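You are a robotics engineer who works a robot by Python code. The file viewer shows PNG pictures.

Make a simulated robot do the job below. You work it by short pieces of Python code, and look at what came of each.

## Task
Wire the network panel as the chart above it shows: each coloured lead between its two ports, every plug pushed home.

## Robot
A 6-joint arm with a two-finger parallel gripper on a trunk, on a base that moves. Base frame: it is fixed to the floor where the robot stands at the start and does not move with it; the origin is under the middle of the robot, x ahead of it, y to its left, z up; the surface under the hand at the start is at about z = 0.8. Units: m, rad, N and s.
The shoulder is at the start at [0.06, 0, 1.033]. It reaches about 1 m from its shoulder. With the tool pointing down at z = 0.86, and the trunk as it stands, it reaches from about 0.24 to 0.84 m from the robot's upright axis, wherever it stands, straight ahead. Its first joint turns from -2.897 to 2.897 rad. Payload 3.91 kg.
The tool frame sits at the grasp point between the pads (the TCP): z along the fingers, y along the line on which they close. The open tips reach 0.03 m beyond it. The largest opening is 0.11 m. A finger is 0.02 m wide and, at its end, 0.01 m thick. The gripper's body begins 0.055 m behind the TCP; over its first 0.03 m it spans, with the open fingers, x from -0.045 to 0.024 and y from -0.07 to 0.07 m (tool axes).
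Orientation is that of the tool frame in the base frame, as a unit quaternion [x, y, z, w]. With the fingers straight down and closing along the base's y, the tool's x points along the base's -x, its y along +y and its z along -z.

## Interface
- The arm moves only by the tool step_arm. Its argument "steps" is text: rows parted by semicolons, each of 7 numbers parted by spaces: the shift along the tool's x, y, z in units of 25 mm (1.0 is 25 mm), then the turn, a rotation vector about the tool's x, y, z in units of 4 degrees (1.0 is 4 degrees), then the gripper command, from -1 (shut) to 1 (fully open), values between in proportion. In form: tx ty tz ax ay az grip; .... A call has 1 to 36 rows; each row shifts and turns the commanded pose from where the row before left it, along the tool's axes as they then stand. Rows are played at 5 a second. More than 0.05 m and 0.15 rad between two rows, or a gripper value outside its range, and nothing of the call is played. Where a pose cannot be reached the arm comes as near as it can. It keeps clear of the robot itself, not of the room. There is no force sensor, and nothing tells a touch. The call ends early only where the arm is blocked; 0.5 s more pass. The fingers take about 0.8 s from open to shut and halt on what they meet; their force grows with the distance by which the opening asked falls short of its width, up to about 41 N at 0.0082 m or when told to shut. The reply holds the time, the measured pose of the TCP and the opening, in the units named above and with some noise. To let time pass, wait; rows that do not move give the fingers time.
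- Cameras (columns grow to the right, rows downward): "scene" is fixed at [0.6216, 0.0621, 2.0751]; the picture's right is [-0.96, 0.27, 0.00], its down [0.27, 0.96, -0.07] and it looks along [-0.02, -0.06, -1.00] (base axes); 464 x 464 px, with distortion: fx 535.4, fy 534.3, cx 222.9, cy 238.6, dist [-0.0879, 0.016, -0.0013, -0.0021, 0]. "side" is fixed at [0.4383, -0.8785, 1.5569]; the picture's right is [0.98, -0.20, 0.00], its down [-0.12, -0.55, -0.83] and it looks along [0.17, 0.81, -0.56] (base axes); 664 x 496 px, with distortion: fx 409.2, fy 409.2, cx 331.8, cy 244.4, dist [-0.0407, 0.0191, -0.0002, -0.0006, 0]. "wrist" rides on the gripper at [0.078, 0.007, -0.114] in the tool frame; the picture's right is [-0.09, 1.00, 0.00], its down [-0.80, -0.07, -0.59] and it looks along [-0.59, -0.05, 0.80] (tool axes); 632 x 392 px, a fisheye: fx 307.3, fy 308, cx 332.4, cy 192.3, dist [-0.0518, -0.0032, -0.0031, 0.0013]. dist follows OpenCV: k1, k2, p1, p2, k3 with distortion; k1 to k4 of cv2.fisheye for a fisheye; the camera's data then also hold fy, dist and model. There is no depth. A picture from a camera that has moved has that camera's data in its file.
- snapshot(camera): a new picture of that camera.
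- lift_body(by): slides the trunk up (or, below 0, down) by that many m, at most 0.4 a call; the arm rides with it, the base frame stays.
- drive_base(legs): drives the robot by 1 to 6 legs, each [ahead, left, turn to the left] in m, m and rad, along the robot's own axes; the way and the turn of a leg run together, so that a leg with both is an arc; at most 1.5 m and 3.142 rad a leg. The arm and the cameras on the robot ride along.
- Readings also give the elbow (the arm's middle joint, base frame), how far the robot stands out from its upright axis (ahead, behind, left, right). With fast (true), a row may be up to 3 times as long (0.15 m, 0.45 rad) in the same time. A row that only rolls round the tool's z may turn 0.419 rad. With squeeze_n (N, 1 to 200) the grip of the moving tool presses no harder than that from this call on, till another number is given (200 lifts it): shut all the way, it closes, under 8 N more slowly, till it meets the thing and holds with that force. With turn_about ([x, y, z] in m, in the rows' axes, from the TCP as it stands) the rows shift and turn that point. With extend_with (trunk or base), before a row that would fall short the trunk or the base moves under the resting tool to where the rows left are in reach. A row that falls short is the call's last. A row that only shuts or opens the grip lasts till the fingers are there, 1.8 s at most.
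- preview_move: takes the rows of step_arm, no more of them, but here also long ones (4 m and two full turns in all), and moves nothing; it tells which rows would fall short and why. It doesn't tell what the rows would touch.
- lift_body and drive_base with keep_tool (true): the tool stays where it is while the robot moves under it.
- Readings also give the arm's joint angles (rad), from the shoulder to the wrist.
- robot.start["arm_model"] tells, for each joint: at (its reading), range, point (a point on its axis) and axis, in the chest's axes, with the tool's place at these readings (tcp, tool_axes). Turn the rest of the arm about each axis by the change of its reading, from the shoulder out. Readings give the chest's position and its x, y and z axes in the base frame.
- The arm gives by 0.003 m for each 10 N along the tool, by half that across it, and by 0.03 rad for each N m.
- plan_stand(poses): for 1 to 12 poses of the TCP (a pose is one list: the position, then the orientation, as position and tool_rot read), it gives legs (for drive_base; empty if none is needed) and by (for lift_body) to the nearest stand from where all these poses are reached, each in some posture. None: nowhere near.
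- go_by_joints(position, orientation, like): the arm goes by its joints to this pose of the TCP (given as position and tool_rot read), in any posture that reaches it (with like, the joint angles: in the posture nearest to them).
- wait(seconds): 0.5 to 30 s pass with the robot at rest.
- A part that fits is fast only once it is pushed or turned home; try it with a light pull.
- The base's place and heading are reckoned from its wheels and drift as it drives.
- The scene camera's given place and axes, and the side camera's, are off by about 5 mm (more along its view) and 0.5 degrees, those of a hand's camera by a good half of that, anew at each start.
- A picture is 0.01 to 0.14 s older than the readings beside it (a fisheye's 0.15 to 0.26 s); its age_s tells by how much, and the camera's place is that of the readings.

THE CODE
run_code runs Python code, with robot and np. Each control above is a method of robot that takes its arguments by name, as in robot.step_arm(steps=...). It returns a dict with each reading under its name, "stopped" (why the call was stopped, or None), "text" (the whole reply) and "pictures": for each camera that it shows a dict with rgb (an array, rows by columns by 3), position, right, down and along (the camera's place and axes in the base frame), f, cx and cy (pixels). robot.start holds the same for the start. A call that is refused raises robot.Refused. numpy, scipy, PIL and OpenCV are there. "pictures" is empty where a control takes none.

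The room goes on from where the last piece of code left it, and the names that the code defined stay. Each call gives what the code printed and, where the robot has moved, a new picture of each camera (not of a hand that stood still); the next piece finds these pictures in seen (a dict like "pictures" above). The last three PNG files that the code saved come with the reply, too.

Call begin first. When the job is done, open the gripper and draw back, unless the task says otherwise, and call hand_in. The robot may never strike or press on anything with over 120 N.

Request:
begin()

```text
The code runs in /workdir/runs/start0.
clock: 0.0
position: [0.3648, 0.3292, 0.9979]
tool_rot: [0.001, 1.0, -0.001, -0.001]
opening: 0.11
joint angles: [-0.969, 0.501, 0.0, 1.62, 0.0, 1.021, 0.969]
elbow: [0.1535, 0.1332, 1.4345]
trunk travel left (down, up): [-0.448, 0.092]
robot x, y, heading: [0.0013, -0.0018, 0.002]
stands out: [0.415, 0.28, 0.424, 0.28]
chest position: [0.0005, 0.0008, 1.0332]
chest axes: [[1.0, 0.0, -0.0004], [0.0, 1.0, -0.0012], [0.0004, 0.0012, 1.0]]
at 0 s; pictures: scene, wrist, side
```

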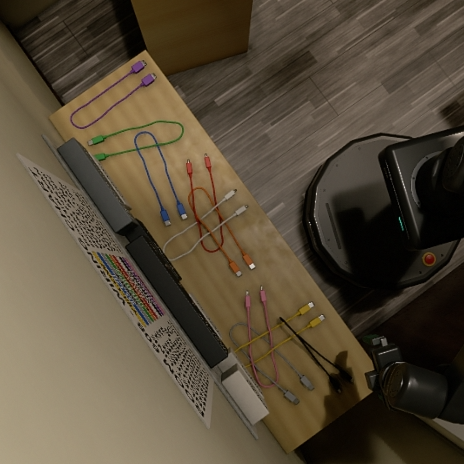

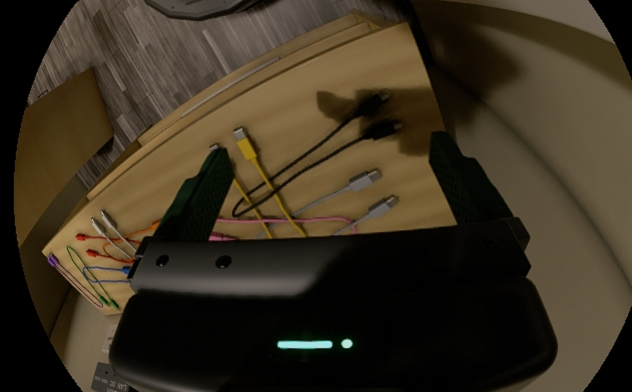

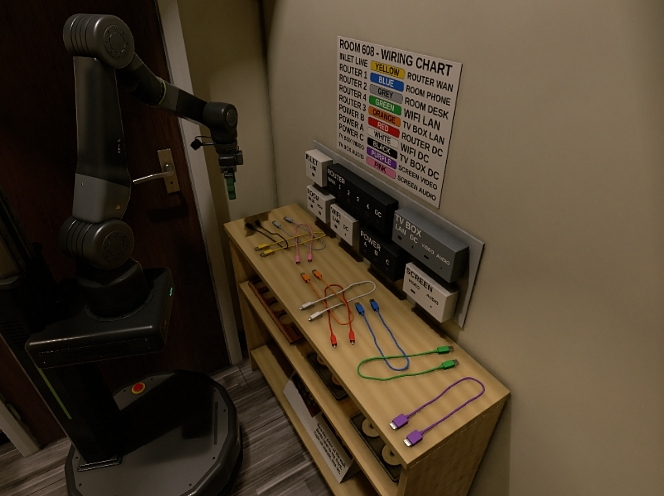

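```python
import time, cv2
from PIL import Image
st=robot.start
print(st.keys())
for k,v in st.items():
    if k not in('pictures',): print(k, v)
for c,p in st['pictures'].items():
    print(c,{k:(v if k!='rgb' else v.shape) for k,v in p.items()})
def up(img,box=None,s=2,name='a.png'):
    if box is not None: img=img[box[1]:box[3],box[0]:box[2]]
    o=cv2.resize(img,None,fx=s,fy=s,interpolation=cv2.INTER_CUBIC)
    Image.fromarray(o).save(name)
up(st['pictures']['side']['rgb'],(280,20,520,340),4,'a.png')
up(st['pictures']['scene']['rgb'],(0,30,400,464),3,'b.png')
up(st['pictures']['side']['rgb'],(200,180,540,470),4,'c.png')
```

```text
dict_keys(['stopped', 'text', 'clock', 'position', 'tool_rot', 'opening', 'joint angles', 'elbow', 'trunk travel left (down, up)', 'robot x, y, heading', 'stands out', 'chest position', 'chest axes', 'pictures', 'arm_model'])
stopped None
text clock: 0.0
position: [0.3648, 0.3292, 0.9979]
tool_rot: [0.001, 1.0, -0.001, -0.001]
opening: 0.11
joint angles: [-0.969, 0.501, 0.0, 1.62, 0.0, 1.021, 0.969]
elbow: [0.1535, 0.1332, 1.4345]
trunk travel left (down, up): [-0.448, 0.092]
robot x, y, heading: [0.0013, -0.0018, 0.002]
stands out: [0.415, 0.28, 0.424, 0.28]
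chest position: [0.0005, 0.0008, 1.0332]
chest axes: [[1.0, 0.0, -0.0004], [0.0, 1.0, -0.0012], [0.0004, 0.0012, 1.0]]
clock 0.0
position [0.3648, 0.3292, 0.9979]
tool_rot [0.001, 1.0, -0.001, -0.001]
opening 0.11
joint angles [-0.969, 0.501, 0.0, 1.62, 0.0, 1.021, 0.969]
elbow [0.1535, 0.1332, 1.4345]
trunk travel left (down, up) [-0.448, 0.092]
robot x, y, heading [0.0013, -0.0018, 0.002]
stands out [0.415, 0.28, 0.424, 0.28]
chest position [0.0005, 0.0008, 1.0332]
chest axes [[1.0, 0.0, -0.0004], [0.0, 1.0, -0.0012], [0.0004, 0.0012, 1.0]]
arm_model {'at': [-0.96831, 0.50039, 0.0, 1.61984, 0.0, 1.02137, 0.96831], 'range': [[-2.86234, 2.86234], [-1.46608, 2.05949], [0.0, 0.0], [0.03491, 2.6529], [-2.86234, 2.86234], [-2.00713, 2.00713], [-3.00197, 3.00197]], 'point': [[0.0597, -0.001, -0.1799], [0.0596, -0.0012, 0.0001], [0.0946, 0.0497, 0.1134], [0.1515, 0.1322, 0.4016], [0.1924, 0.1917, 0.2989], [0.3644, 0.327, 0.1713], [0.3644, 0.3271, 0.1013]], 'axis': [[0.0004, 0.0012, -1.0], [-0.8239, 0.5667, 0.0003], [0.0, 0.0, 0.0], [-0.8239, 0.5667, 0.0003], [0.4835, 0.7033, -0.5212], [-0.8239, 0.5667, 0.0003], [0.0004, 0.0011, -1.0]], 'slides': [False, False, False, False, False, False, False], 'tcp': [0.3645, 0.3272, -0.0337], 'tool_axes': [[-1.0, 0.0, -0.0004], [0.0, 1.0, 0.0011], [0.0004, 0.0011, -1.0]]}
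scene {'position': array([0.6216, 0.0621, 2.0751]), 'right': array([-0.9622,  0.2722,  0.    ]), 'down': array([ 0.2716,  0.9601, -0.0662]), 'along': array([-0.018 , -0.0637, -0.9978]), 'f': 535.4, 'cx': 222.9, 'cy': 238.6, 'fy': 534.3, 'dist': array([-0.0879,  0.016 , -0.0013, -0.0021,  0.    ]), 'model': 'radial', 'age_s': 0.112, 'rgb': (464, 464, 3)}
wrist {'position': array([0.286 , 0.3363, 1.1138]), 'right': array([ 0.0876,  0.9961, -0.001 ]), 'down': array([ 0.8012, -0.0699,  0.5943]), 'along': array([ 0.592 , -0.0529, -0.8043]), 'f': 307.3, 'cx': 332.4, 'cy': 192.3, 'fy': 308.0, 'dist': array([-0.0518, -0.0032, -0.0031,  0.0013]), 'model': 'fisheye', 'age_s': 0.222, 'rgb': (392, 632, 3)}
side {'position': array([ 0.4383, -0.8785,  1.5569]), 'right': array([ 0.979 , -0.2039,  0.    ]), 'down': array([-0.1151, -0.5528, -0.8254]), 'along': array([ 0.1682,  0.808 , -0.5646]), 'f': 409.2, 'cx': 331.8, 'cy': 244.4, 'fy': 409.2, 'dist': array([-0.0407,  0.0191, -0.0002, -0.0006,  0.    ]), 'model': 'radial', 'age_s': 0.104, 'rgb': (496, 664, 3)}
at 0 s; pictures: a.png, b.png, c.png
```

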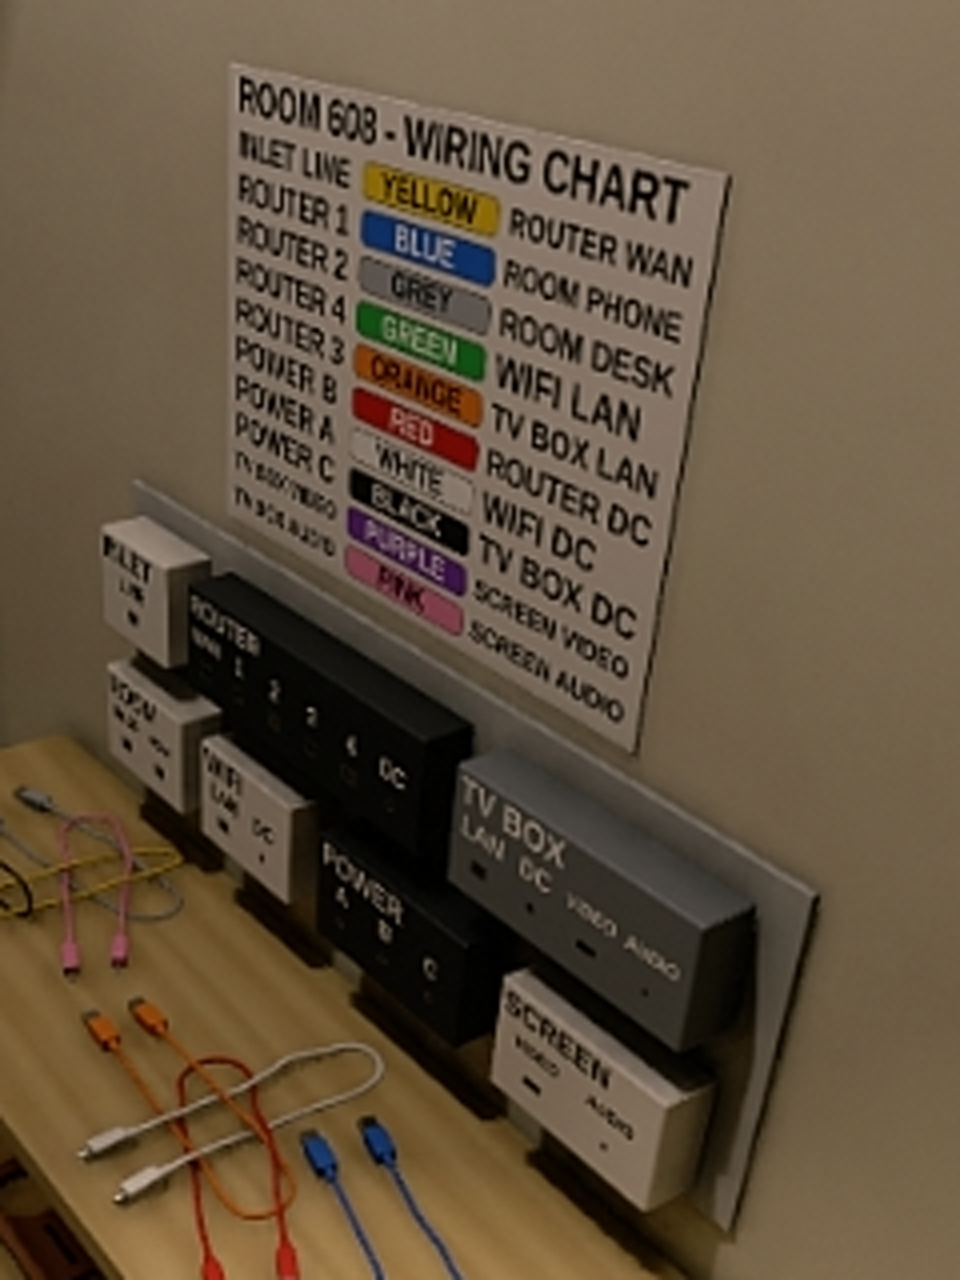

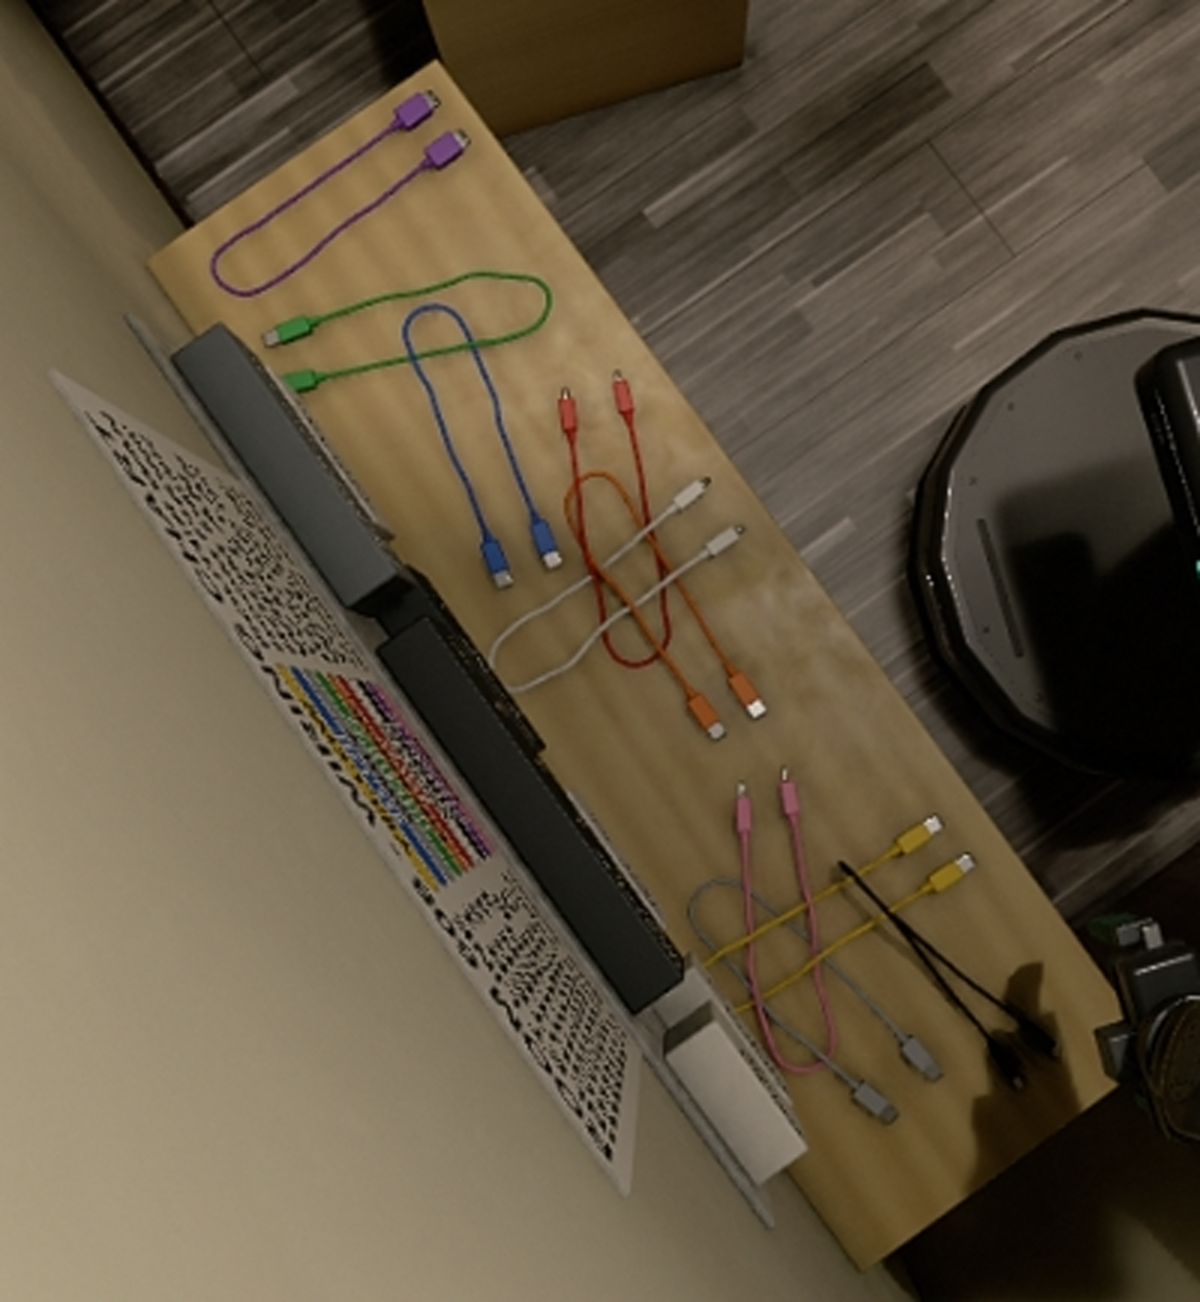

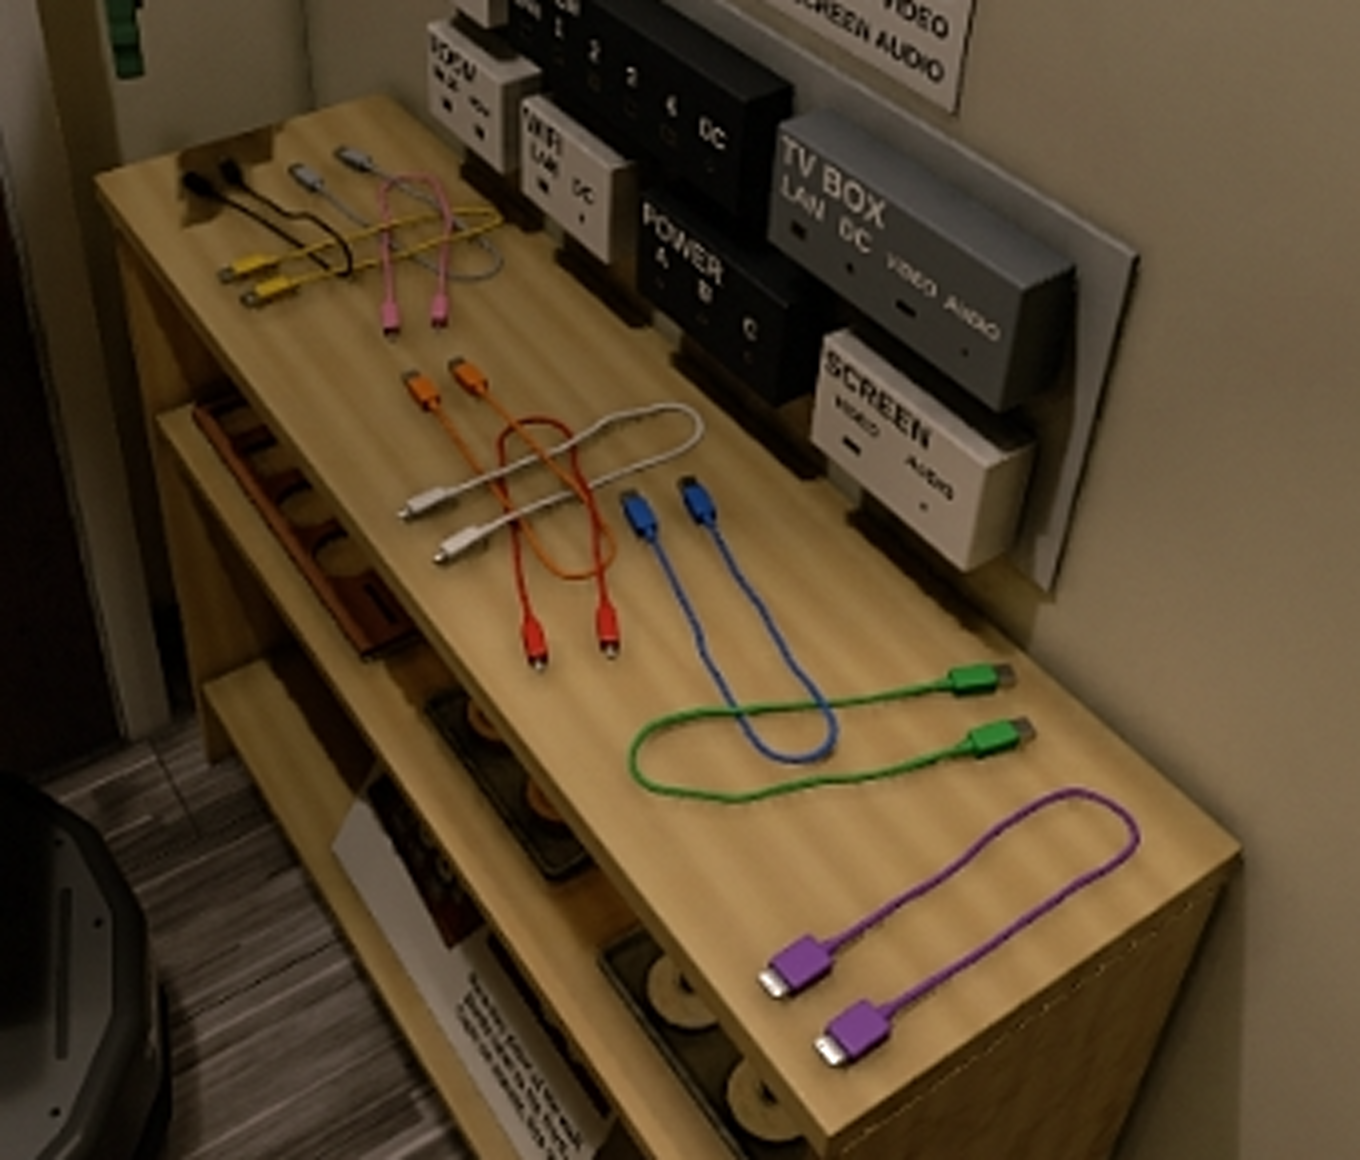

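```python
lib = r'''
import numpy as np, cv2, time
from PIL import Image
from scipy.spatial.transform import Rotation as Rot
from scipy.optimize import least_squares
np.set_printoptions(precision=4,suppress=True,linewidth=160)
def Kof(p): return np.array([[p['f'],0,p['cx']],[0,p['fy'],p['cy']],[0,0,1.]])
def Rof(p):
    R=np.array([p['right'],p['down'],p['along']],float).T
    u,s,vt=np.linalg.svd(R); return u@vt
def proj(p,X):
    X=np.atleast_2d(np.array(X,float)); Y=(X-p['position'])@Rof(p)
    if p['model']=='fisheye':
        r=np.hypot(Y[:,0],Y[:,1])+1e-12; th=np.arctan2(r,Y[:,2]); k=p['dist']
        td=th*(1+k[0]*th**2+k[1]*th**4+k[2]*th**6+k[3]*th**8)
        return np.c_[p['f']*td*Y[:,0]/r+p['cx'],p['fy']*td*Y[:,1]/r+p['cy']]
    return cv2.projectPoints(Y,np.zeros(3),np.zeros(3),Kof(p),np.array(p['dist'],float))[0].reshape(-1,2)
def rays(p,uv):
    uv=np.atleast_2d(np.array(uv,float))
    if p['model']=='fisheye':
        x=(uv[:,0]-p['cx'])/p['f']; y=(uv[:,1]-p['cy'])/p['fy']; td=np.hypot(x,y)+1e-12; th=td.copy(); k=p['dist']
        for i in range(20):
            f=th*(1+k[0]*th**2+k[1]*th**4+k[2]*th**6+k[3]*th**8)-td
            th=th-f/(1+3*k[0]*th**2+5*k[1]*th**4+7*k[2]*th**6+9*k[3]*th**8)
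        d=np.c_[np.sin(th)*x/td,np.sin(th)*y/td,np.cos(th)]
    else:
        n=cv2.undistortPointsIter(uv.reshape(-1,1,2),Kof(p),np.array(p['dist'],float),None,None,(3,50,1e-10)).reshape(-1,2)
        d=np.c_[n,np.ones(len(n))]; d/=np.linalg.norm(d,axis=1)[:,None]
    return d@Rof(p).T
def onplane(p,uv,n,d0):
    d=rays(p,uv); n=np.array(n,float); t=(d0-p['position']@n)/(d@n); return p['position']+d*t[:,None]
def onz(p,uv,z): return onplane(p,uv,[0,0,1],z)
def tri(obs):
    A=np.zeros((3,3));b=np.zeros(3);L=[]
    for p,uv in obs:
        d=rays(p,uv)[0]; M=np.eye(3)-np.outer(d,d); A+=M; b+=M@p['position']; L.append((M,p['position']))
    X=np.linalg.solve(A,b); return X,np.array([np.linalg.norm(M@(X-o)) for M,o in L])
def up(img,box=None,s=2,name='a.png',g=1.0):
    if box is not None: img=img[box[1]:box[3],box[0]:box[2]]
    o=cv2.resize(img,None,fx=s,fy=s,interpolation=cv2.INTER_CUBIC)
    if g!=1.0: o=(255*(o/255.)**g).astype(np.uint8)
    if name: Image.fromarray(o).save(name)
    return o
'''
open('lib.py','w').write(lib); exec(lib)
S0=st['pictures']['scene']; D0=st['pictures']['side']
def sc(x,y): return ((x+.5)/3-.5,(y+.5)/3-.5+30)
def sa(x,y): return ((x+.5)/4-.5+280,(y+.5)/4-.5+20)
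def sd(x,y): return ((x+.5)/4-.5+200,(y+.5)/4-.5+180)
pts={'c_fr':(sc(437,60),sd(828,1140)),'c_br':(sc(147,262),sd(1240,848)),'c_fl':(sc(1122,1083),sd(96,178)),'c_bl':(sc(864,1270),sd(383,94)),
'purp1':(sc(415,108),sd(857,1030)),'purp2':(sc(446,150),sd(802,963)),'red1':(sc(568,412),sd(608,625)),'or':(sc(706,714),sd(467,377)),
'tv_top_fr':(sc(218,324),sa(697,940)),'tv_top_fl':(sc(403,570),sa(460,762)),'inlet_fl':(sc(806,1150),sa(103,526)),'inlet_fr':(sc(716,1018),sa(166,572)),
'router_fr':(sc(428,617),sa(428,740)),'router_fl':(sc(684,972),sa(190,584)),'board_tr':(sc(130,316),sa(818,893)),'board_tl':(sc(772,1226),sa(137,481)),
'chart_tr':(sc(51,372),sa(730,175)),'chart_tl':(sc(627,1195),sa(232,65))}
P3={}
for k,(a,b) in pts.items():
    X,e=tri([(S0,a),(D0,b)]); P3[k]=X; print(k,X,e)
```

```text
c_fr [ 0.6548 -0.5254  0.7934] [0.0005 0.0005]
c_br [ 0.9282 -0.4244  0.7969] [0.0005 0.0005]
c_fl [0.3292 0.4363 0.7787] [0.0177 0.0177]
c_bl [0.587  0.5143 0.7964] [0.0024 0.0024]
purp1 [ 0.6826 -0.4843  0.8077] [0.0001 0.0001]
purp2 [ 0.6682 -0.4438  0.806 ] [0.0007 0.0007]
red1 [ 0.6289 -0.2061  0.8093] [0.0011 0.0011]
or [0.5882 0.0557 0.8052] [0.0017 0.0017]
tv_top_fr [ 0.8252 -0.2668  1.0686] [0.0039 0.0039]
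tv_top_fl [ 0.7553 -0.0816  1.0772] [0.001 0.001]
inlet_fl [0.6085 0.3339 1.0754] [0.0022 0.0022]
inlet_fr [0.6405 0.2403 1.0731] [0.0015 0.0015]
router_fr [ 0.7473 -0.0487  1.0753] [0.0001 0.0001]
router_fl [0.6519 0.2069 1.0767] [0.0014 0.0014]
board_tr [ 0.8752 -0.2794  1.0983] [0.0002 0.0002]
board_tl [0.6413 0.3664 1.0979] [0.0019 0.0019]
chart_tr [ 0.8307 -0.1546  1.4141] [0.0009 0.0009]
chart_tl [0.6881 0.2398 1.4131] [0.0017 0.0017]
at 0 s; pictures: none, as the robot has not moved
```

```python
lib2 = r'''
AM=robot.start['arm_model']
Q0=np.array(AM['at']); QR=np.array(AM['range']); JP=np.array(AM['point']); JA=np.array(AM['axis'])
JI=[0,1,3,4,5,6]
T0=np.eye(4); T0[:3,:3]=Rot.from_matrix(np.array(AM['tool_axes']).T).as_matrix(); T0[:3,3]=AM['tcp']
def fk(q,chest=None,pts=False):
    T=np.eye(4); PP=[]
    for i in range(7):
        PP.append(T[:3,:3]@JP[i]+T[:3,3])
        if i==2: continue
        a=JA[i]/np.linalg.norm(JA[i]); R=Rot.from_rotvec(a*(q[i]-Q0[i])).as_matrix()
        E=np.eye(4);E[:3,:3]=R;E[:3,3]=JP[i]-R@JP[i]; T=T@E
    T=T@T0; PP=np.array(PP)
    if chest is not None: T=chest@T; PP=PP@chest[:3,:3].T+chest[:3,3]
    return (T,PP) if pts else T
def chestT(r):
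    C=np.eye(4); C[:3,:3]=Rot.from_matrix(np.array(r['chest axes']).T).as_matrix(); C[:3,3]=r['chest position']; return C
def poseT(r):
    T=np.eye(4);T[:3,:3]=Rot.from_quat(r['tool_rot']).as_matrix();T[:3,3]=r['position'];return T
def ik(T,chest,q0):
    def f(x):
        q=np.zeros(7);q[JI]=x; F=fk(q,chest)
        return np.r_[F[:3,3]-T[:3,3],0.3*Rot.from_matrix(F[:3,:3]@T[:3,:3].T).as_rotvec()]
    x0=np.clip(np.array(q0)[JI],QR[JI,0]+1e-4,QR[JI,1]-1e-4)
    s=least_squares(f,x0,bounds=(QR[JI,0],QR[JI,1]),xtol=1e-6,ftol=1e-8); q=np.zeros(7);q[JI]=s.x
    return q,np.linalg.norm(s.fun)
PSI=np.radians(19.9)
def Rz(a): return Rot.from_rotvec([0,0,a]).as_matrix()
def Ry(a): return Rot.from_rotvec([0,a,0]).as_matrix()
def Rx(a): return Rot.from_rotvec([a,0,0]).as_matrix()
RW=Rz(PSI)   # wall frame (u into wall, v left, z up) -> base
def W2B(x): return np.array(x,float)@RW.T
def B2W(x): return np.array(x,float)@RW
RDOWN=np.diag([-1.,1,-1])
def toolR(yaw,tilt,roll=0):
    # wall frame; yaw (deg): heading of the fingers' lean; tilt (deg) from straight down; roll about tool z
    return Rz(np.radians(yaw))@Ry(-np.radians(tilt))@RDOWN@Rz(np.radians(roll))
def mkT(R,p):
    T=np.eye(4);T[:3,:3]=R;T[:3,3]=p;return T
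TW=mkT(RW,[0,0,0]); TWi=np.linalg.inv(TW)
def topview(p,z=0.803,u=(0.40,0.76),v=(-0.76,0.32),res=0.001):
    us=np.arange(u[1],u[0],-res); vs=np.arange(v[1],v[0],-res); V,U=np.meshgrid(vs,us)
    X=W2B(np.c_[U.ravel(),V.ravel(),np.full(U.size,z)]); m=proj(p,X).astype(np.float32).reshape(U.shape+(2,))
    return cv2.remap(p['rgb'],m[...,0],m[...,1],cv2.INTER_CUBIC)
def grid(img,a,b,res,step=0.05):
    # a: vertical range, b: horizontal range (both decreasing with pixel)
    img=img.copy()
    for x in np.arange(np.ceil(b[0]/step)*step,b[1],step):
        c=int(round((b[1]-x)/res)); cv2.line(img,(c,0),(c,8),(0,255,255),1); cv2.putText(img,'%.2f'%x,(c-16,20),0,0.36,(0,255,255),1)
    for y in np.arange(np.ceil(a[0]/step)*step,a[1],step):
        r=int(round((a[1]-y)/res)); cv2.line(img,(0,r),(8,r),(0,255,255),1); cv2.putText(img,'%.2f'%y,(10,r+4),0,0.36,(0,255,255),1)
    return img
def faceview(p,uf=0.686,v=(-0.6,0.16),z=(0.8,1.1),res=0.0005):
    zs=np.arange(z[1],z[0],-res); vs=np.arange(v[1],v[0],-res); V,Z=np.meshgrid(vs,zs)
    X=W2B(np.c_[np.full(V.size,uf),V.ravel(),Z.ravel()]); m=proj(p,X).astype(np.float32).reshape(V.shape+(2,))
    return cv2.remap(p['rgb'],m[...,0],m[...,1],cv2.INTER_CUBIC)
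def gam(o,g=0.7): return (255*(o/255.)**g).astype(np.uint8)
def save(o,n): Image.fromarray(o).save(n)
'''
open('lib2.py','w').write(lib2); exec(lib2)
for k,X in P3.items(): print(k,B2W(X))
print(fk(st['joint angles'],chestT(st)),poseT(st))
u=(0.38,0.76);v=(-0.76,0.32)
save(grid(gam(topview(S0,u=u,v=v,res=0.0007)),u,v,0.0007),'a.png')
save(grid(gam(faceview(D0)),(0.8,1.1),(-0.6,0.16),0.0005),'b.png')
up(D0['rgb'],(40,0,300,260),4,'c.png',0.55)
```

```text
c_fr [ 0.4368 -0.7169  0.7934]
c_br [ 0.7283 -0.715   0.7969]
c_fl [0.4581 0.2982 0.7787]
c_bl [0.727  0.2838 0.7964]
purp1 [ 0.477  -0.6877  0.8077]
purp2 [ 0.4773 -0.6447  0.806 ]
red1 [ 0.5212 -0.4079  0.8093]
or [ 0.572  -0.1478  0.8052]
tv_top_fr [ 0.6851 -0.5318  1.0686]
tv_top_fl [ 0.6824 -0.3338  1.0772]
inlet_fl [0.6858 0.1069 1.0754]
inlet_fr [0.6841 0.0079 1.0731]
router_fr [ 0.686  -0.3002  1.0753]
router_fl [ 0.6834 -0.0273  1.0767]
board_tr [ 0.7278 -0.5606  1.0983]
board_tl [0.7277 0.1262 1.0979]
chart_tr [ 0.7285 -0.4281  1.4141]
chart_tl [ 0.7286 -0.0087  1.4131]
[[-1.     -0.     -0.0002  0.3648]
 [ 0.      1.     -0.0004  0.3282]
 [ 0.0002 -0.0004 -1.      0.9986]
 [ 0.      0.      0.      1.    ]] [[-1.      0.002  -0.002   0.3648]
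 [ 0.002   1.     -0.002   0.3292]
 [ 0.002  -0.002  -1.      0.9979]
 [ 0.      0.      0.      1.    ]]
at 0 s; pictures: a.png, b.png, c.png
```

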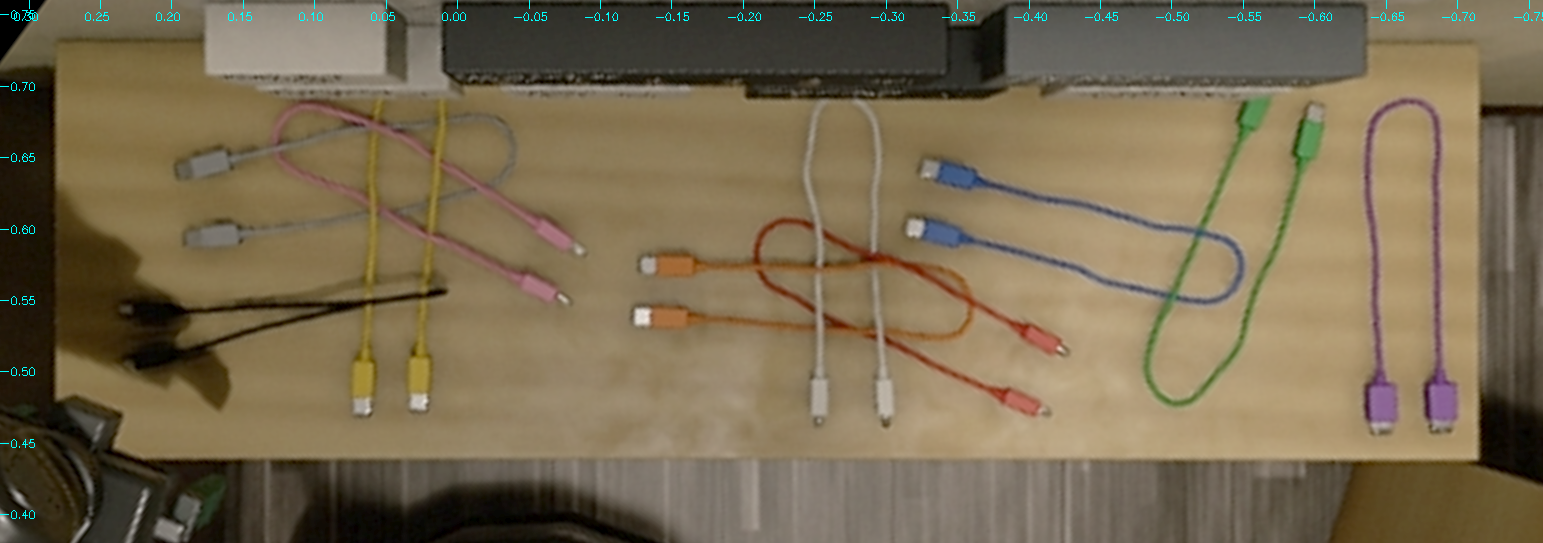

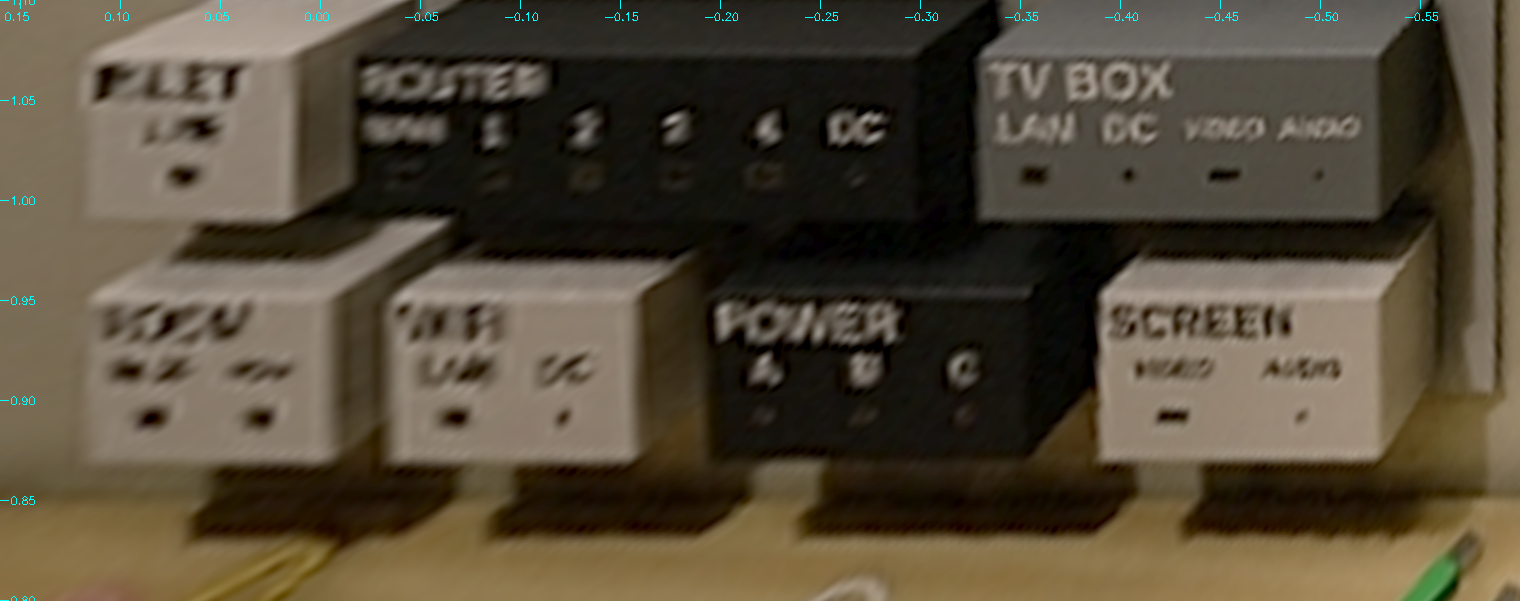

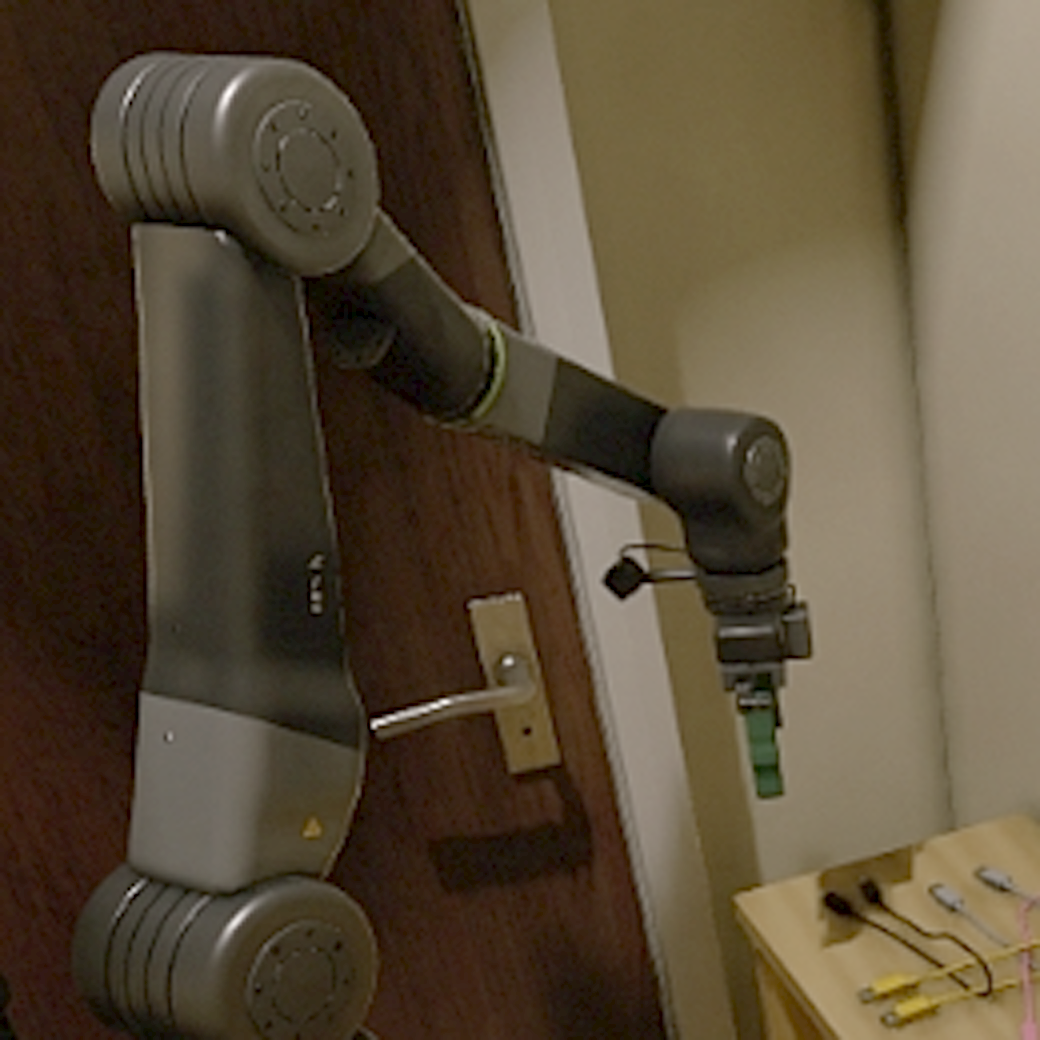

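```python
nW=W2B([1,0,0])
print('left corner',B2W(onplane(D0,[(270,100),(276,200),(264,20)],nW,0.73)))
print('door foot',B2W(onz(D0,[(232,365),(240,360),(100,410)],0)))
print('cabinet',B2W(onz(S0,[(167,75),(248,52)],0)), B2W(onz(S0,[(141,30),(250,20)],0.7)))
print('rt corner',B2W(onz(S0,[(12,30),(62,104),(0,18)],0)))
C=chestT(st)
for dz in (0,-0.15,-0.3):
    Cc=C.copy();Cc[2,3]+=dz
    print('dz',dz)
    for v in (0.085,-0.2,-0.5):
        for z in (0.91,1.035):
            q,e=ik(TW@mkT(toolR(0,40),[0.645,v,z]),Cc,[0,.5,0,1.6,0,.6,0]); print(v,z,q.round(2),round(e,4))
    for (u_,v,yaw) in ((0.49,-0.68,175),(0.49,-0.68,-175),(0.49,-0.68,0),(0.65,-0.59,-15),(0.49,0.06,170),(0.49,0.06,-170),(0.6,0.17,90),(0.5,-0.4,-120),(0.48,-0.25,-170),(0.48,-0.25,170)):
        q,e=ik(TW@mkT(toolR(yaw,40),[u_,v,0.83]),Cc,[0,.5,0,1.6,0,1,np.clip(-np.radians(yaw),-2.5,2.5)]); print('  g',u_,v,yaw,q.round(2),round(e,4))
up(S0['rgb'],None,2,'a.png',0.55)
up(D0['rgb'],None,2,'b.png',0.55)
```

```text
left corner [[0.73   0.4609 1.1471]
 [0.73   0.4843 0.7179]
 [0.73   0.4572 1.4119]]
door foot [[ 0.3762  0.3499  0.    ]
 [ 0.4196  0.3584  0.    ]
 [-0.1932  0.4144  0.    ]]
cabinet [[ 0.3234 -0.9282  0.    ]
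 [ 0.0038 -0.8171  0.    ]] [[ 0.4028 -0.8107  0.7   ]
 [ 0.1492 -0.6629  0.7   ]]
rt corner [[ 0.7251 -1.4619  0.    ]
 [ 0.732  -1.0783  0.    ]
 [ 0.7371 -1.5362  0.    ]]
dz 0
0.085 0.91 [-0.47  0.79  0.    1.75 -2.48  0.12  2.57] 0.0
0.085 1.035 [-0.67  0.57  0.    1.68 -0.77  0.3   1.01] 0.0
-0.2 0.91 [-0.07  0.8   0.    1.47  0.74  0.26 -0.94] 0.0
-0.2 1.035 [-0.1   0.59  0.    1.44  0.37  0.45 -0.53] 0.0
-0.5 0.91 [ 0.38  1.08  0.    0.85  0.67  0.77 -1.12] 0.0
-0.5 1.035 [ 0.38  0.93  0.    0.79  0.56  0.94 -0.95] 0.0
  g 0.49 -0.68 175 [ 0.35  1.35  0.    0.9  -0.76  1.22 -3.  ] 0.2402
  g 0.49 -0.68 -175 [ 0.43  1.65  0.    0.03 -0.56  1.8   2.21] 0.0579
  g 0.49 -0.68 0 [ 0.73  1.34  0.    0.53  0.72  1.03 -1.38] 0.0
  g 0.65 -0.59 -15 [ 0.43  1.3   0.    0.63  0.55  0.65 -0.86] 0.0
  g 0.49 0.06 170 [-0.56  1.06  0.    1.28  0.25  1.46 -2.87] 0.0
  g 0.49 0.06 -170 [-0.59  1.08  0.    1.29  0.1   1.46  3.  ] 0.0602
  g 0.6 0.17 90 [-0.53  1.02  0.    1.27  0.9   0.94 -1.98] 0.0
  g 0.5 -0.4 -120 [ 0.06  1.09  0.    1.41 -0.89  0.96  2.34] 0.0
  g 0.48 -0.25 -170 [-0.1   1.11  0.    1.27 -0.27  1.42  2.85] 0.0
  g 0.48 -0.25 170 [-0.09  1.12  0.    1.23 -0.13  1.48 -3.  ] 0.0664
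dz -0.15
0.085 0.91 [-0.69  0.53  0.    1.64 -0.63  0.37  0.86] 0.0
0.085 1.035 [-0.71  0.4   0.    1.4  -0.35  0.71  0.55] 0.0
-0.2 0.91 [-0.1   0.56  0.    1.42  0.33  0.5  -0.49] 0.0
-0.2 1.035 [-0.1   0.43  0.    1.24  0.22  0.79 -0.34] 0.0
-0.5 0.91 [ 0.38  0.91  0.    0.76  0.54  0.98 -0.92] 0.0
-0.5 1.035 [ 0.37  0.85  0.    0.53  0.47  1.23 -0.76] 0.0
  g 0.49 -0.68 175 [ 0.33  1.17  0.    0.88 -0.67  1.42 -3.  ] 0.2687
  g 0.49 -0.68 -175 [ 0.43  1.47  0.    0.03 -0.6   1.94  2.1 ] 0.0631
  g 0.49 -0.68 0 [ 0.72  1.15  0.    0.5   0.65  1.19 -1.23] 0.0
  g 0.65 -0.59 -15 [ 0.42  1.11  0.    0.61  0.44  0.83 -0.71] 0.0
  g 0.49 0.06 170 [-0.56  0.81  0.    1.25  0.25  1.73 -2.8 ] 0.0
  g 0.49 0.06 -170 [-0.58  0.83  0.    1.26  0.07  1.75  3.  ] 0.0666
  g 0.6 0.17 90 [-0.54  0.76  0.    1.25  0.78  1.11 -1.73] 0.0
  g 0.5 -0.4 -120 [ 0.05  0.84  0.    1.37 -0.77  1.16  2.1 ] 0.0
  g 0.48 -0.25 -170 [-0.1   0.87  0.    1.24 -0.27  1.68  2.78] 0.0
  g 0.48 -0.25 170 [-0.09  0.88  0.    1.19 -0.08  1.76 -3.  ] 0.074
dz -0.3
0.085 0.91 [-0.71  0.38  0.    1.34 -0.33  0.78  0.52] 0.0
0.085 1.035 [-0.71  0.36  0.    1.01 -0.26  1.12  0.4 ] 0.0
-0.2 0.91 [-0.1   0.42  0.    1.2   0.21  0.85 -0.33] 0.0
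-0.2 1.035 [-0.1   0.41  0.    0.88  0.17  1.18 -0.25] 0.0
-0.5 0.91 [ 0.37  0.85  0.    0.47  0.46  1.29 -0.73] 0.0
-0.5 1.035 [ 0.37  0.91  0.    0.03  0.44  1.6  -0.56] 0.0124
  g 0.49 -0.68 175 [ 0.35  1.13  0.    0.39 -0.28  2.01 -3.  ] 0.3034
  g 0.49 -0.68 -175 [ 0.43  1.31  0.    0.03 -0.67  2.01  1.99] 0.0911
  g 0.49 -0.68 0 [ 0.72  1.07  0.    0.26  0.6   1.45 -1.03] 0.0
  g 0.65 -0.59 -15 [ 0.42  1.02  0.    0.39  0.35  1.12 -0.56] 0.0
  g 0.49 0.06 170 [-0.56  0.62  0.    1.12  0.27  2.01 -2.71] 0.0138
  g 0.49 0.06 -170 [-0.59  0.64  0.    1.15  0.02  2.01  3.  ] 0.0732
  g 0.6 0.17 90 [-0.55  0.59  0.    1.09  0.7   1.36 -1.49] 0.0
  g 0.5 -0.4 -120 [ 0.05  0.68  0.    1.19 -0.7   1.43  1.86] 0.0
  g 0.48 -0.25 -170 [-0.1   0.71  0.    1.07 -0.3   2.    2.68] 0.0
  g 0.48 -0.25 170 [-0.09  0.69  0.    1.08 -0.05  2.01 -3.  ] 0.083
at 0 s; pictures: a.png, b.png
```

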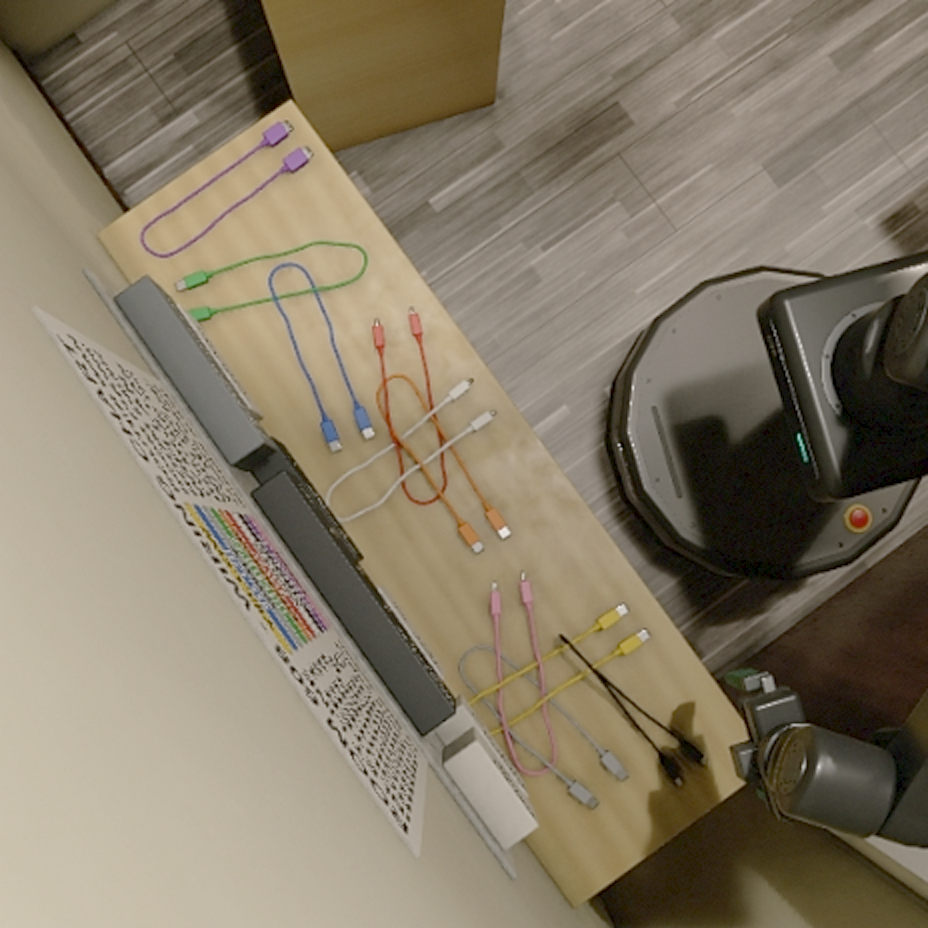

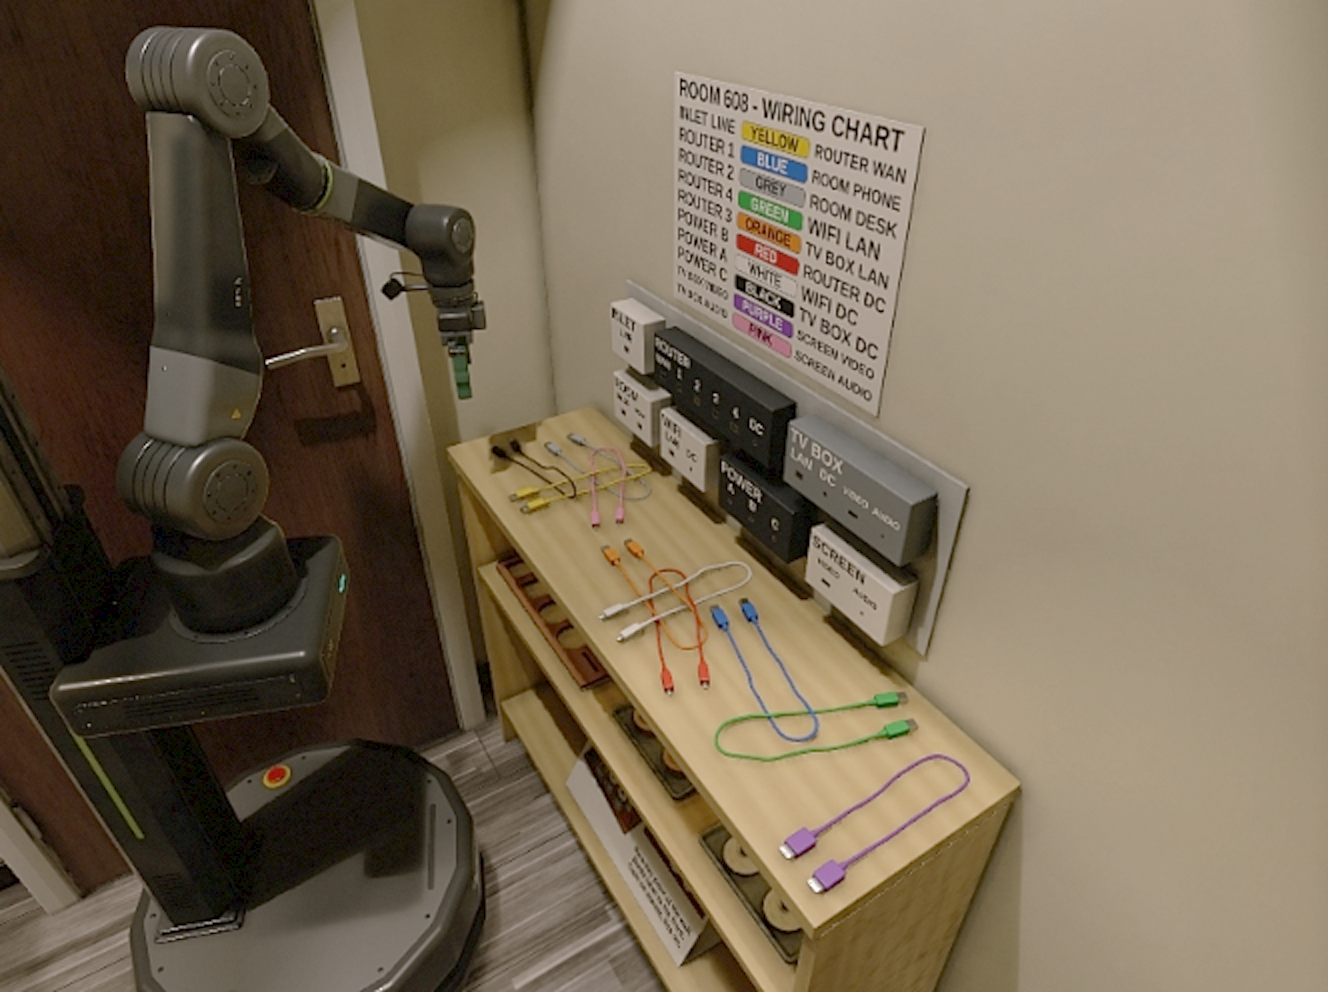

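```python
lib3 = r'''
import pickle
class G: pass
try: S
except NameError:
    S=G(); S.r=robot.start; S.cmd=TWi@poseT(robot.start); S.grip=1.0; S.log=[]; S.zt=0.797; S.uf=0.685; S.shots={}
def now(): return TWi@poseT(S.r)
def ypr(R):
    # for a plug frame: yaw,pitch(up +),roll in deg
    y,p,r=Rot.from_matrix(R).as_euler('ZYX',degrees=True); return np.array([y,-p,r])
def dpose(A,B):
    return (B[:3,3]-A[:3,3]), np.degrees(Rot.from_matrix(B[:3,:3]@A[:3,:3].T).as_rotvec())
def show(tag=''):
    T=now(); dp,dr=dpose(S.cmd,T)
    print(tag,'t=%.0f'%S.r['clock'],'p',T[:3,3],'err mm',(dp*1e3).round(1),'deg',dr.round(2),'open',S.r['opening'],'q',np.round(S.r['joint angles'],2),'chest z',S.r['chest position'][2],'STOP '+str(S.r['stopped']) if S.r['stopped'] else '')
def hand_pts(op):
    P=[]
    for x in (-0.01,0.01):
        for s in (-1,1):
            P+= [(x,s*op/2,0.03),(x,s*(op/2+0.01),0.03)]
    nf=len(P)
    for x in (-0.045,0.026):
        for y in (-0.07,0,0.07):
            for z in (-0.055,-0.085,-0.12): P.append((x,y,z))
    for x in (0.06,0.105):
        for y in (-0.015,0.03):
            for z in (-0.10,-0.145): P.append((x,y,z))
    return np.array(P),nf
def sdf(X):
    X=np.atleast_2d(X)
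    def box(lo,hi):
        lo=np.array(lo);hi=np.array(hi); q=np.maximum(lo-X,X-hi); return np.linalg.norm(np.maximum(q,0),axis=1)+np.minimum(q.max(1),0)
    d=[box([0.435,-0.72,0],[0.74,0.29,S.zt]),box([S.uf,-0.535,0.868],[0.8,0.12,1.077]),0.725-X[:,0],np.where(X[:,0]>0.45,0.42,0.33)-X[:,1],box([-0.2,-1.5,0],[0.42,-0.80,2.0])]
    return np.min(d,0)
def clearance(T,q,op):
    P,nf=hand_pts(op); d=sdf(P@T[:3,:3].T+T[:3,3])
    _,J=fk(q,TWi@chestT(S.r),True)
    A=[(J[3],0.08),(J[5],0.055),(J[6],0.045)]+[(J[3]+(J[5]-J[3])*t,0.05) for t in (0.25,0.5,0.75)]
    da=min(sdf(a)[0]-r for a,r in A)
    return d[:nf].min(),d[nf:].min(),da
def interp(A,B,v=0.02,w=5):
    dp=B[:3,3]-A[:3,3]; rv=Rot.from_matrix(A[:3,:3].T@B[:3,:3]).as_rotvec()
    n=max(1,int(np.ceil(max(np.linalg.norm(dp)/v,np.degrees(np.linalg.norm(rv))/w)-1e-9)))
    return [mkT(A[:3,:3]@Rot.from_rotvec(rv*k/n).as_matrix(),A[:3,3]+dp*k/n) for k in range(1,n+1)]
def check(path,op=None,verbose=False,q=None):
    q=np.array(S.r['joint angles']) if q is None else q; C=TWi@chestT(S.r); op=S.r['opening'] if op is None else op
    cl=np.ones(3); em=0; jm=0; w=9
    for T in path:
        q2,e=ik(T,C,q); jm=max(jm,np.abs(q2-q).max()); q=q2; em=max(em,e); cl=np.minimum(cl,clearance(T,q,op)); w=min(w,abs(q[5]))
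    if verbose: print('check: clear(finger,body,arm)',cl.round(4),'ikerr %.4f'%em,'maxjump %.2f'%jm,'min wrist %.2f'%w,'q_end',q.round(2))
    return cl,em,jm,q
def g_of(op): return float(np.clip(op/0.055-1,-1,1))
def play(path,grip=None,chk=True,fmin=0.004,**kw):
    if chk:
        cl,em,jm,q=check(path)
        if cl[0]<fmin or cl[1]<0.004 or cl[2]<0.01 or em>0.003 or jm>0.6:
            check(path,verbose=True); raise RuntimeError('path check failed')
    if grip is not None: S.grip=grip
    for i in range(0,len(path),36):
        rows=[];A=S.cmd
        for B in path[i:i+36]:
            t=A[:3,:3].T@(B[:3,3]-A[:3,3])/0.025; a=np.degrees(Rot.from_matrix(A[:3,:3].T@B[:3,:3]).as_rotvec())/4
            rows.append(' '.join('%.5f'%x for x in (*t,*a,S.grip))); A=B
        r=robot.step_arm(steps='; '.join(rows),**kw); S.r=r; S.cmd=A; S.log.append((A.copy(),{k:v for k,v in r.items() if k!='pictures'}))
        if r['stopped']:
            print(r['text']); S.cmd=now(); raise RuntimeError('stopped: %s'%r['stopped'])
    return r
def go(*Ts,v=0.02,w=5,**kw):
    path=[];A=S.cmd
    for T in Ts: path+=interp(A,T,v,w); A=T
    return play(path,**kw)
def P_(u,v,z,yaw=0,tilt=0,roll=0): return mkT(toolR(yaw,tilt,roll),[u,v,z])
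def shift(d,T=None):
    T=(S.cmd if T is None else T).copy(); T[:3,3]+=d; return T
def grip(op,n=1,**kw): return play([S.cmd]*n,grip=g_of(op),chk=False,**kw)
def snap(c='wrist'):
    r=robot.snapshot(camera=c); p=r['pictures'][c]; 
    if 'position' in r: S.r=r
    return p
def trunk(by,keep=True):
    r=robot.lift_body(by=by,keep_tool=keep); S.r=r
    if not keep: S.cmd=shift([0,0,by])
    show('trunk')
'''
open('lib3.py','w').write(lib3); exec(lib3)
show()
T=P_(0.48,-0.1,1.02,0,0)
check(interp(S.cmd,T),verbose=True)
r=go(T); show(); print(r['text']); print(r['pictures'].keys())
r=robot.snapshot(camera='wrist'); print(r['text'], r.keys())
```

```text
t=0 p [0.4551 0.1854 0.9979] err mm [0. 0. 0.] deg [0. 0. 0.] open 0.11 q [-0.97  0.5   0.    1.62  0.    1.02  0.97] chest z 1.0332 
check: clear(finger,body,arm) [0.1722 0.1014 0.1384] ikerr 0.0000 maxjump 0.07 min wrist 1.01 q_end [-0.31  0.44  0.    1.64  0.    1.06 -0.03]
 t=4 p [ 0.4786 -0.1004  1.0213] err mm [-1.4 -0.4  1.3] deg [-0.02 -0.11 -0.09] open 0.11 q [-0.31  0.43  0.    1.64  0.    1.06 -0.04] chest z 1.0333 
clock: 3.6
position: [0.4842, 0.0685, 1.0213]
tool_rot: [-0.172, 0.985, 0.0, 0.001]
opening: 0.11
joint angles: [-0.314, 0.429, 0.0, 1.644, 0.0, 1.065, -0.035]
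elbow: [0.1877, 0.0391, 1.4449]
joints allow a turn about the tool's z of: [2.967, -2.967]
trunk travel left (down, up): [-0.448, 0.092]
robot x, y, heading: [0.0013, -0.0018, 0.002]
stands out: [0.533, 0.28, 0.28, 0.28]
chest position: [0.0006, 0.0004, 1.0333]
chest axes: [[1.0, 0.0, -0.0007], [0.0, 1.0, -0.0005], [0.0007, 0.0005, 1.0]]
dict_keys([])
taken dict_keys(['stopped', 'text', 'taken', 'pictures'])
at 4 s; pictures: scene, wrist, side
```

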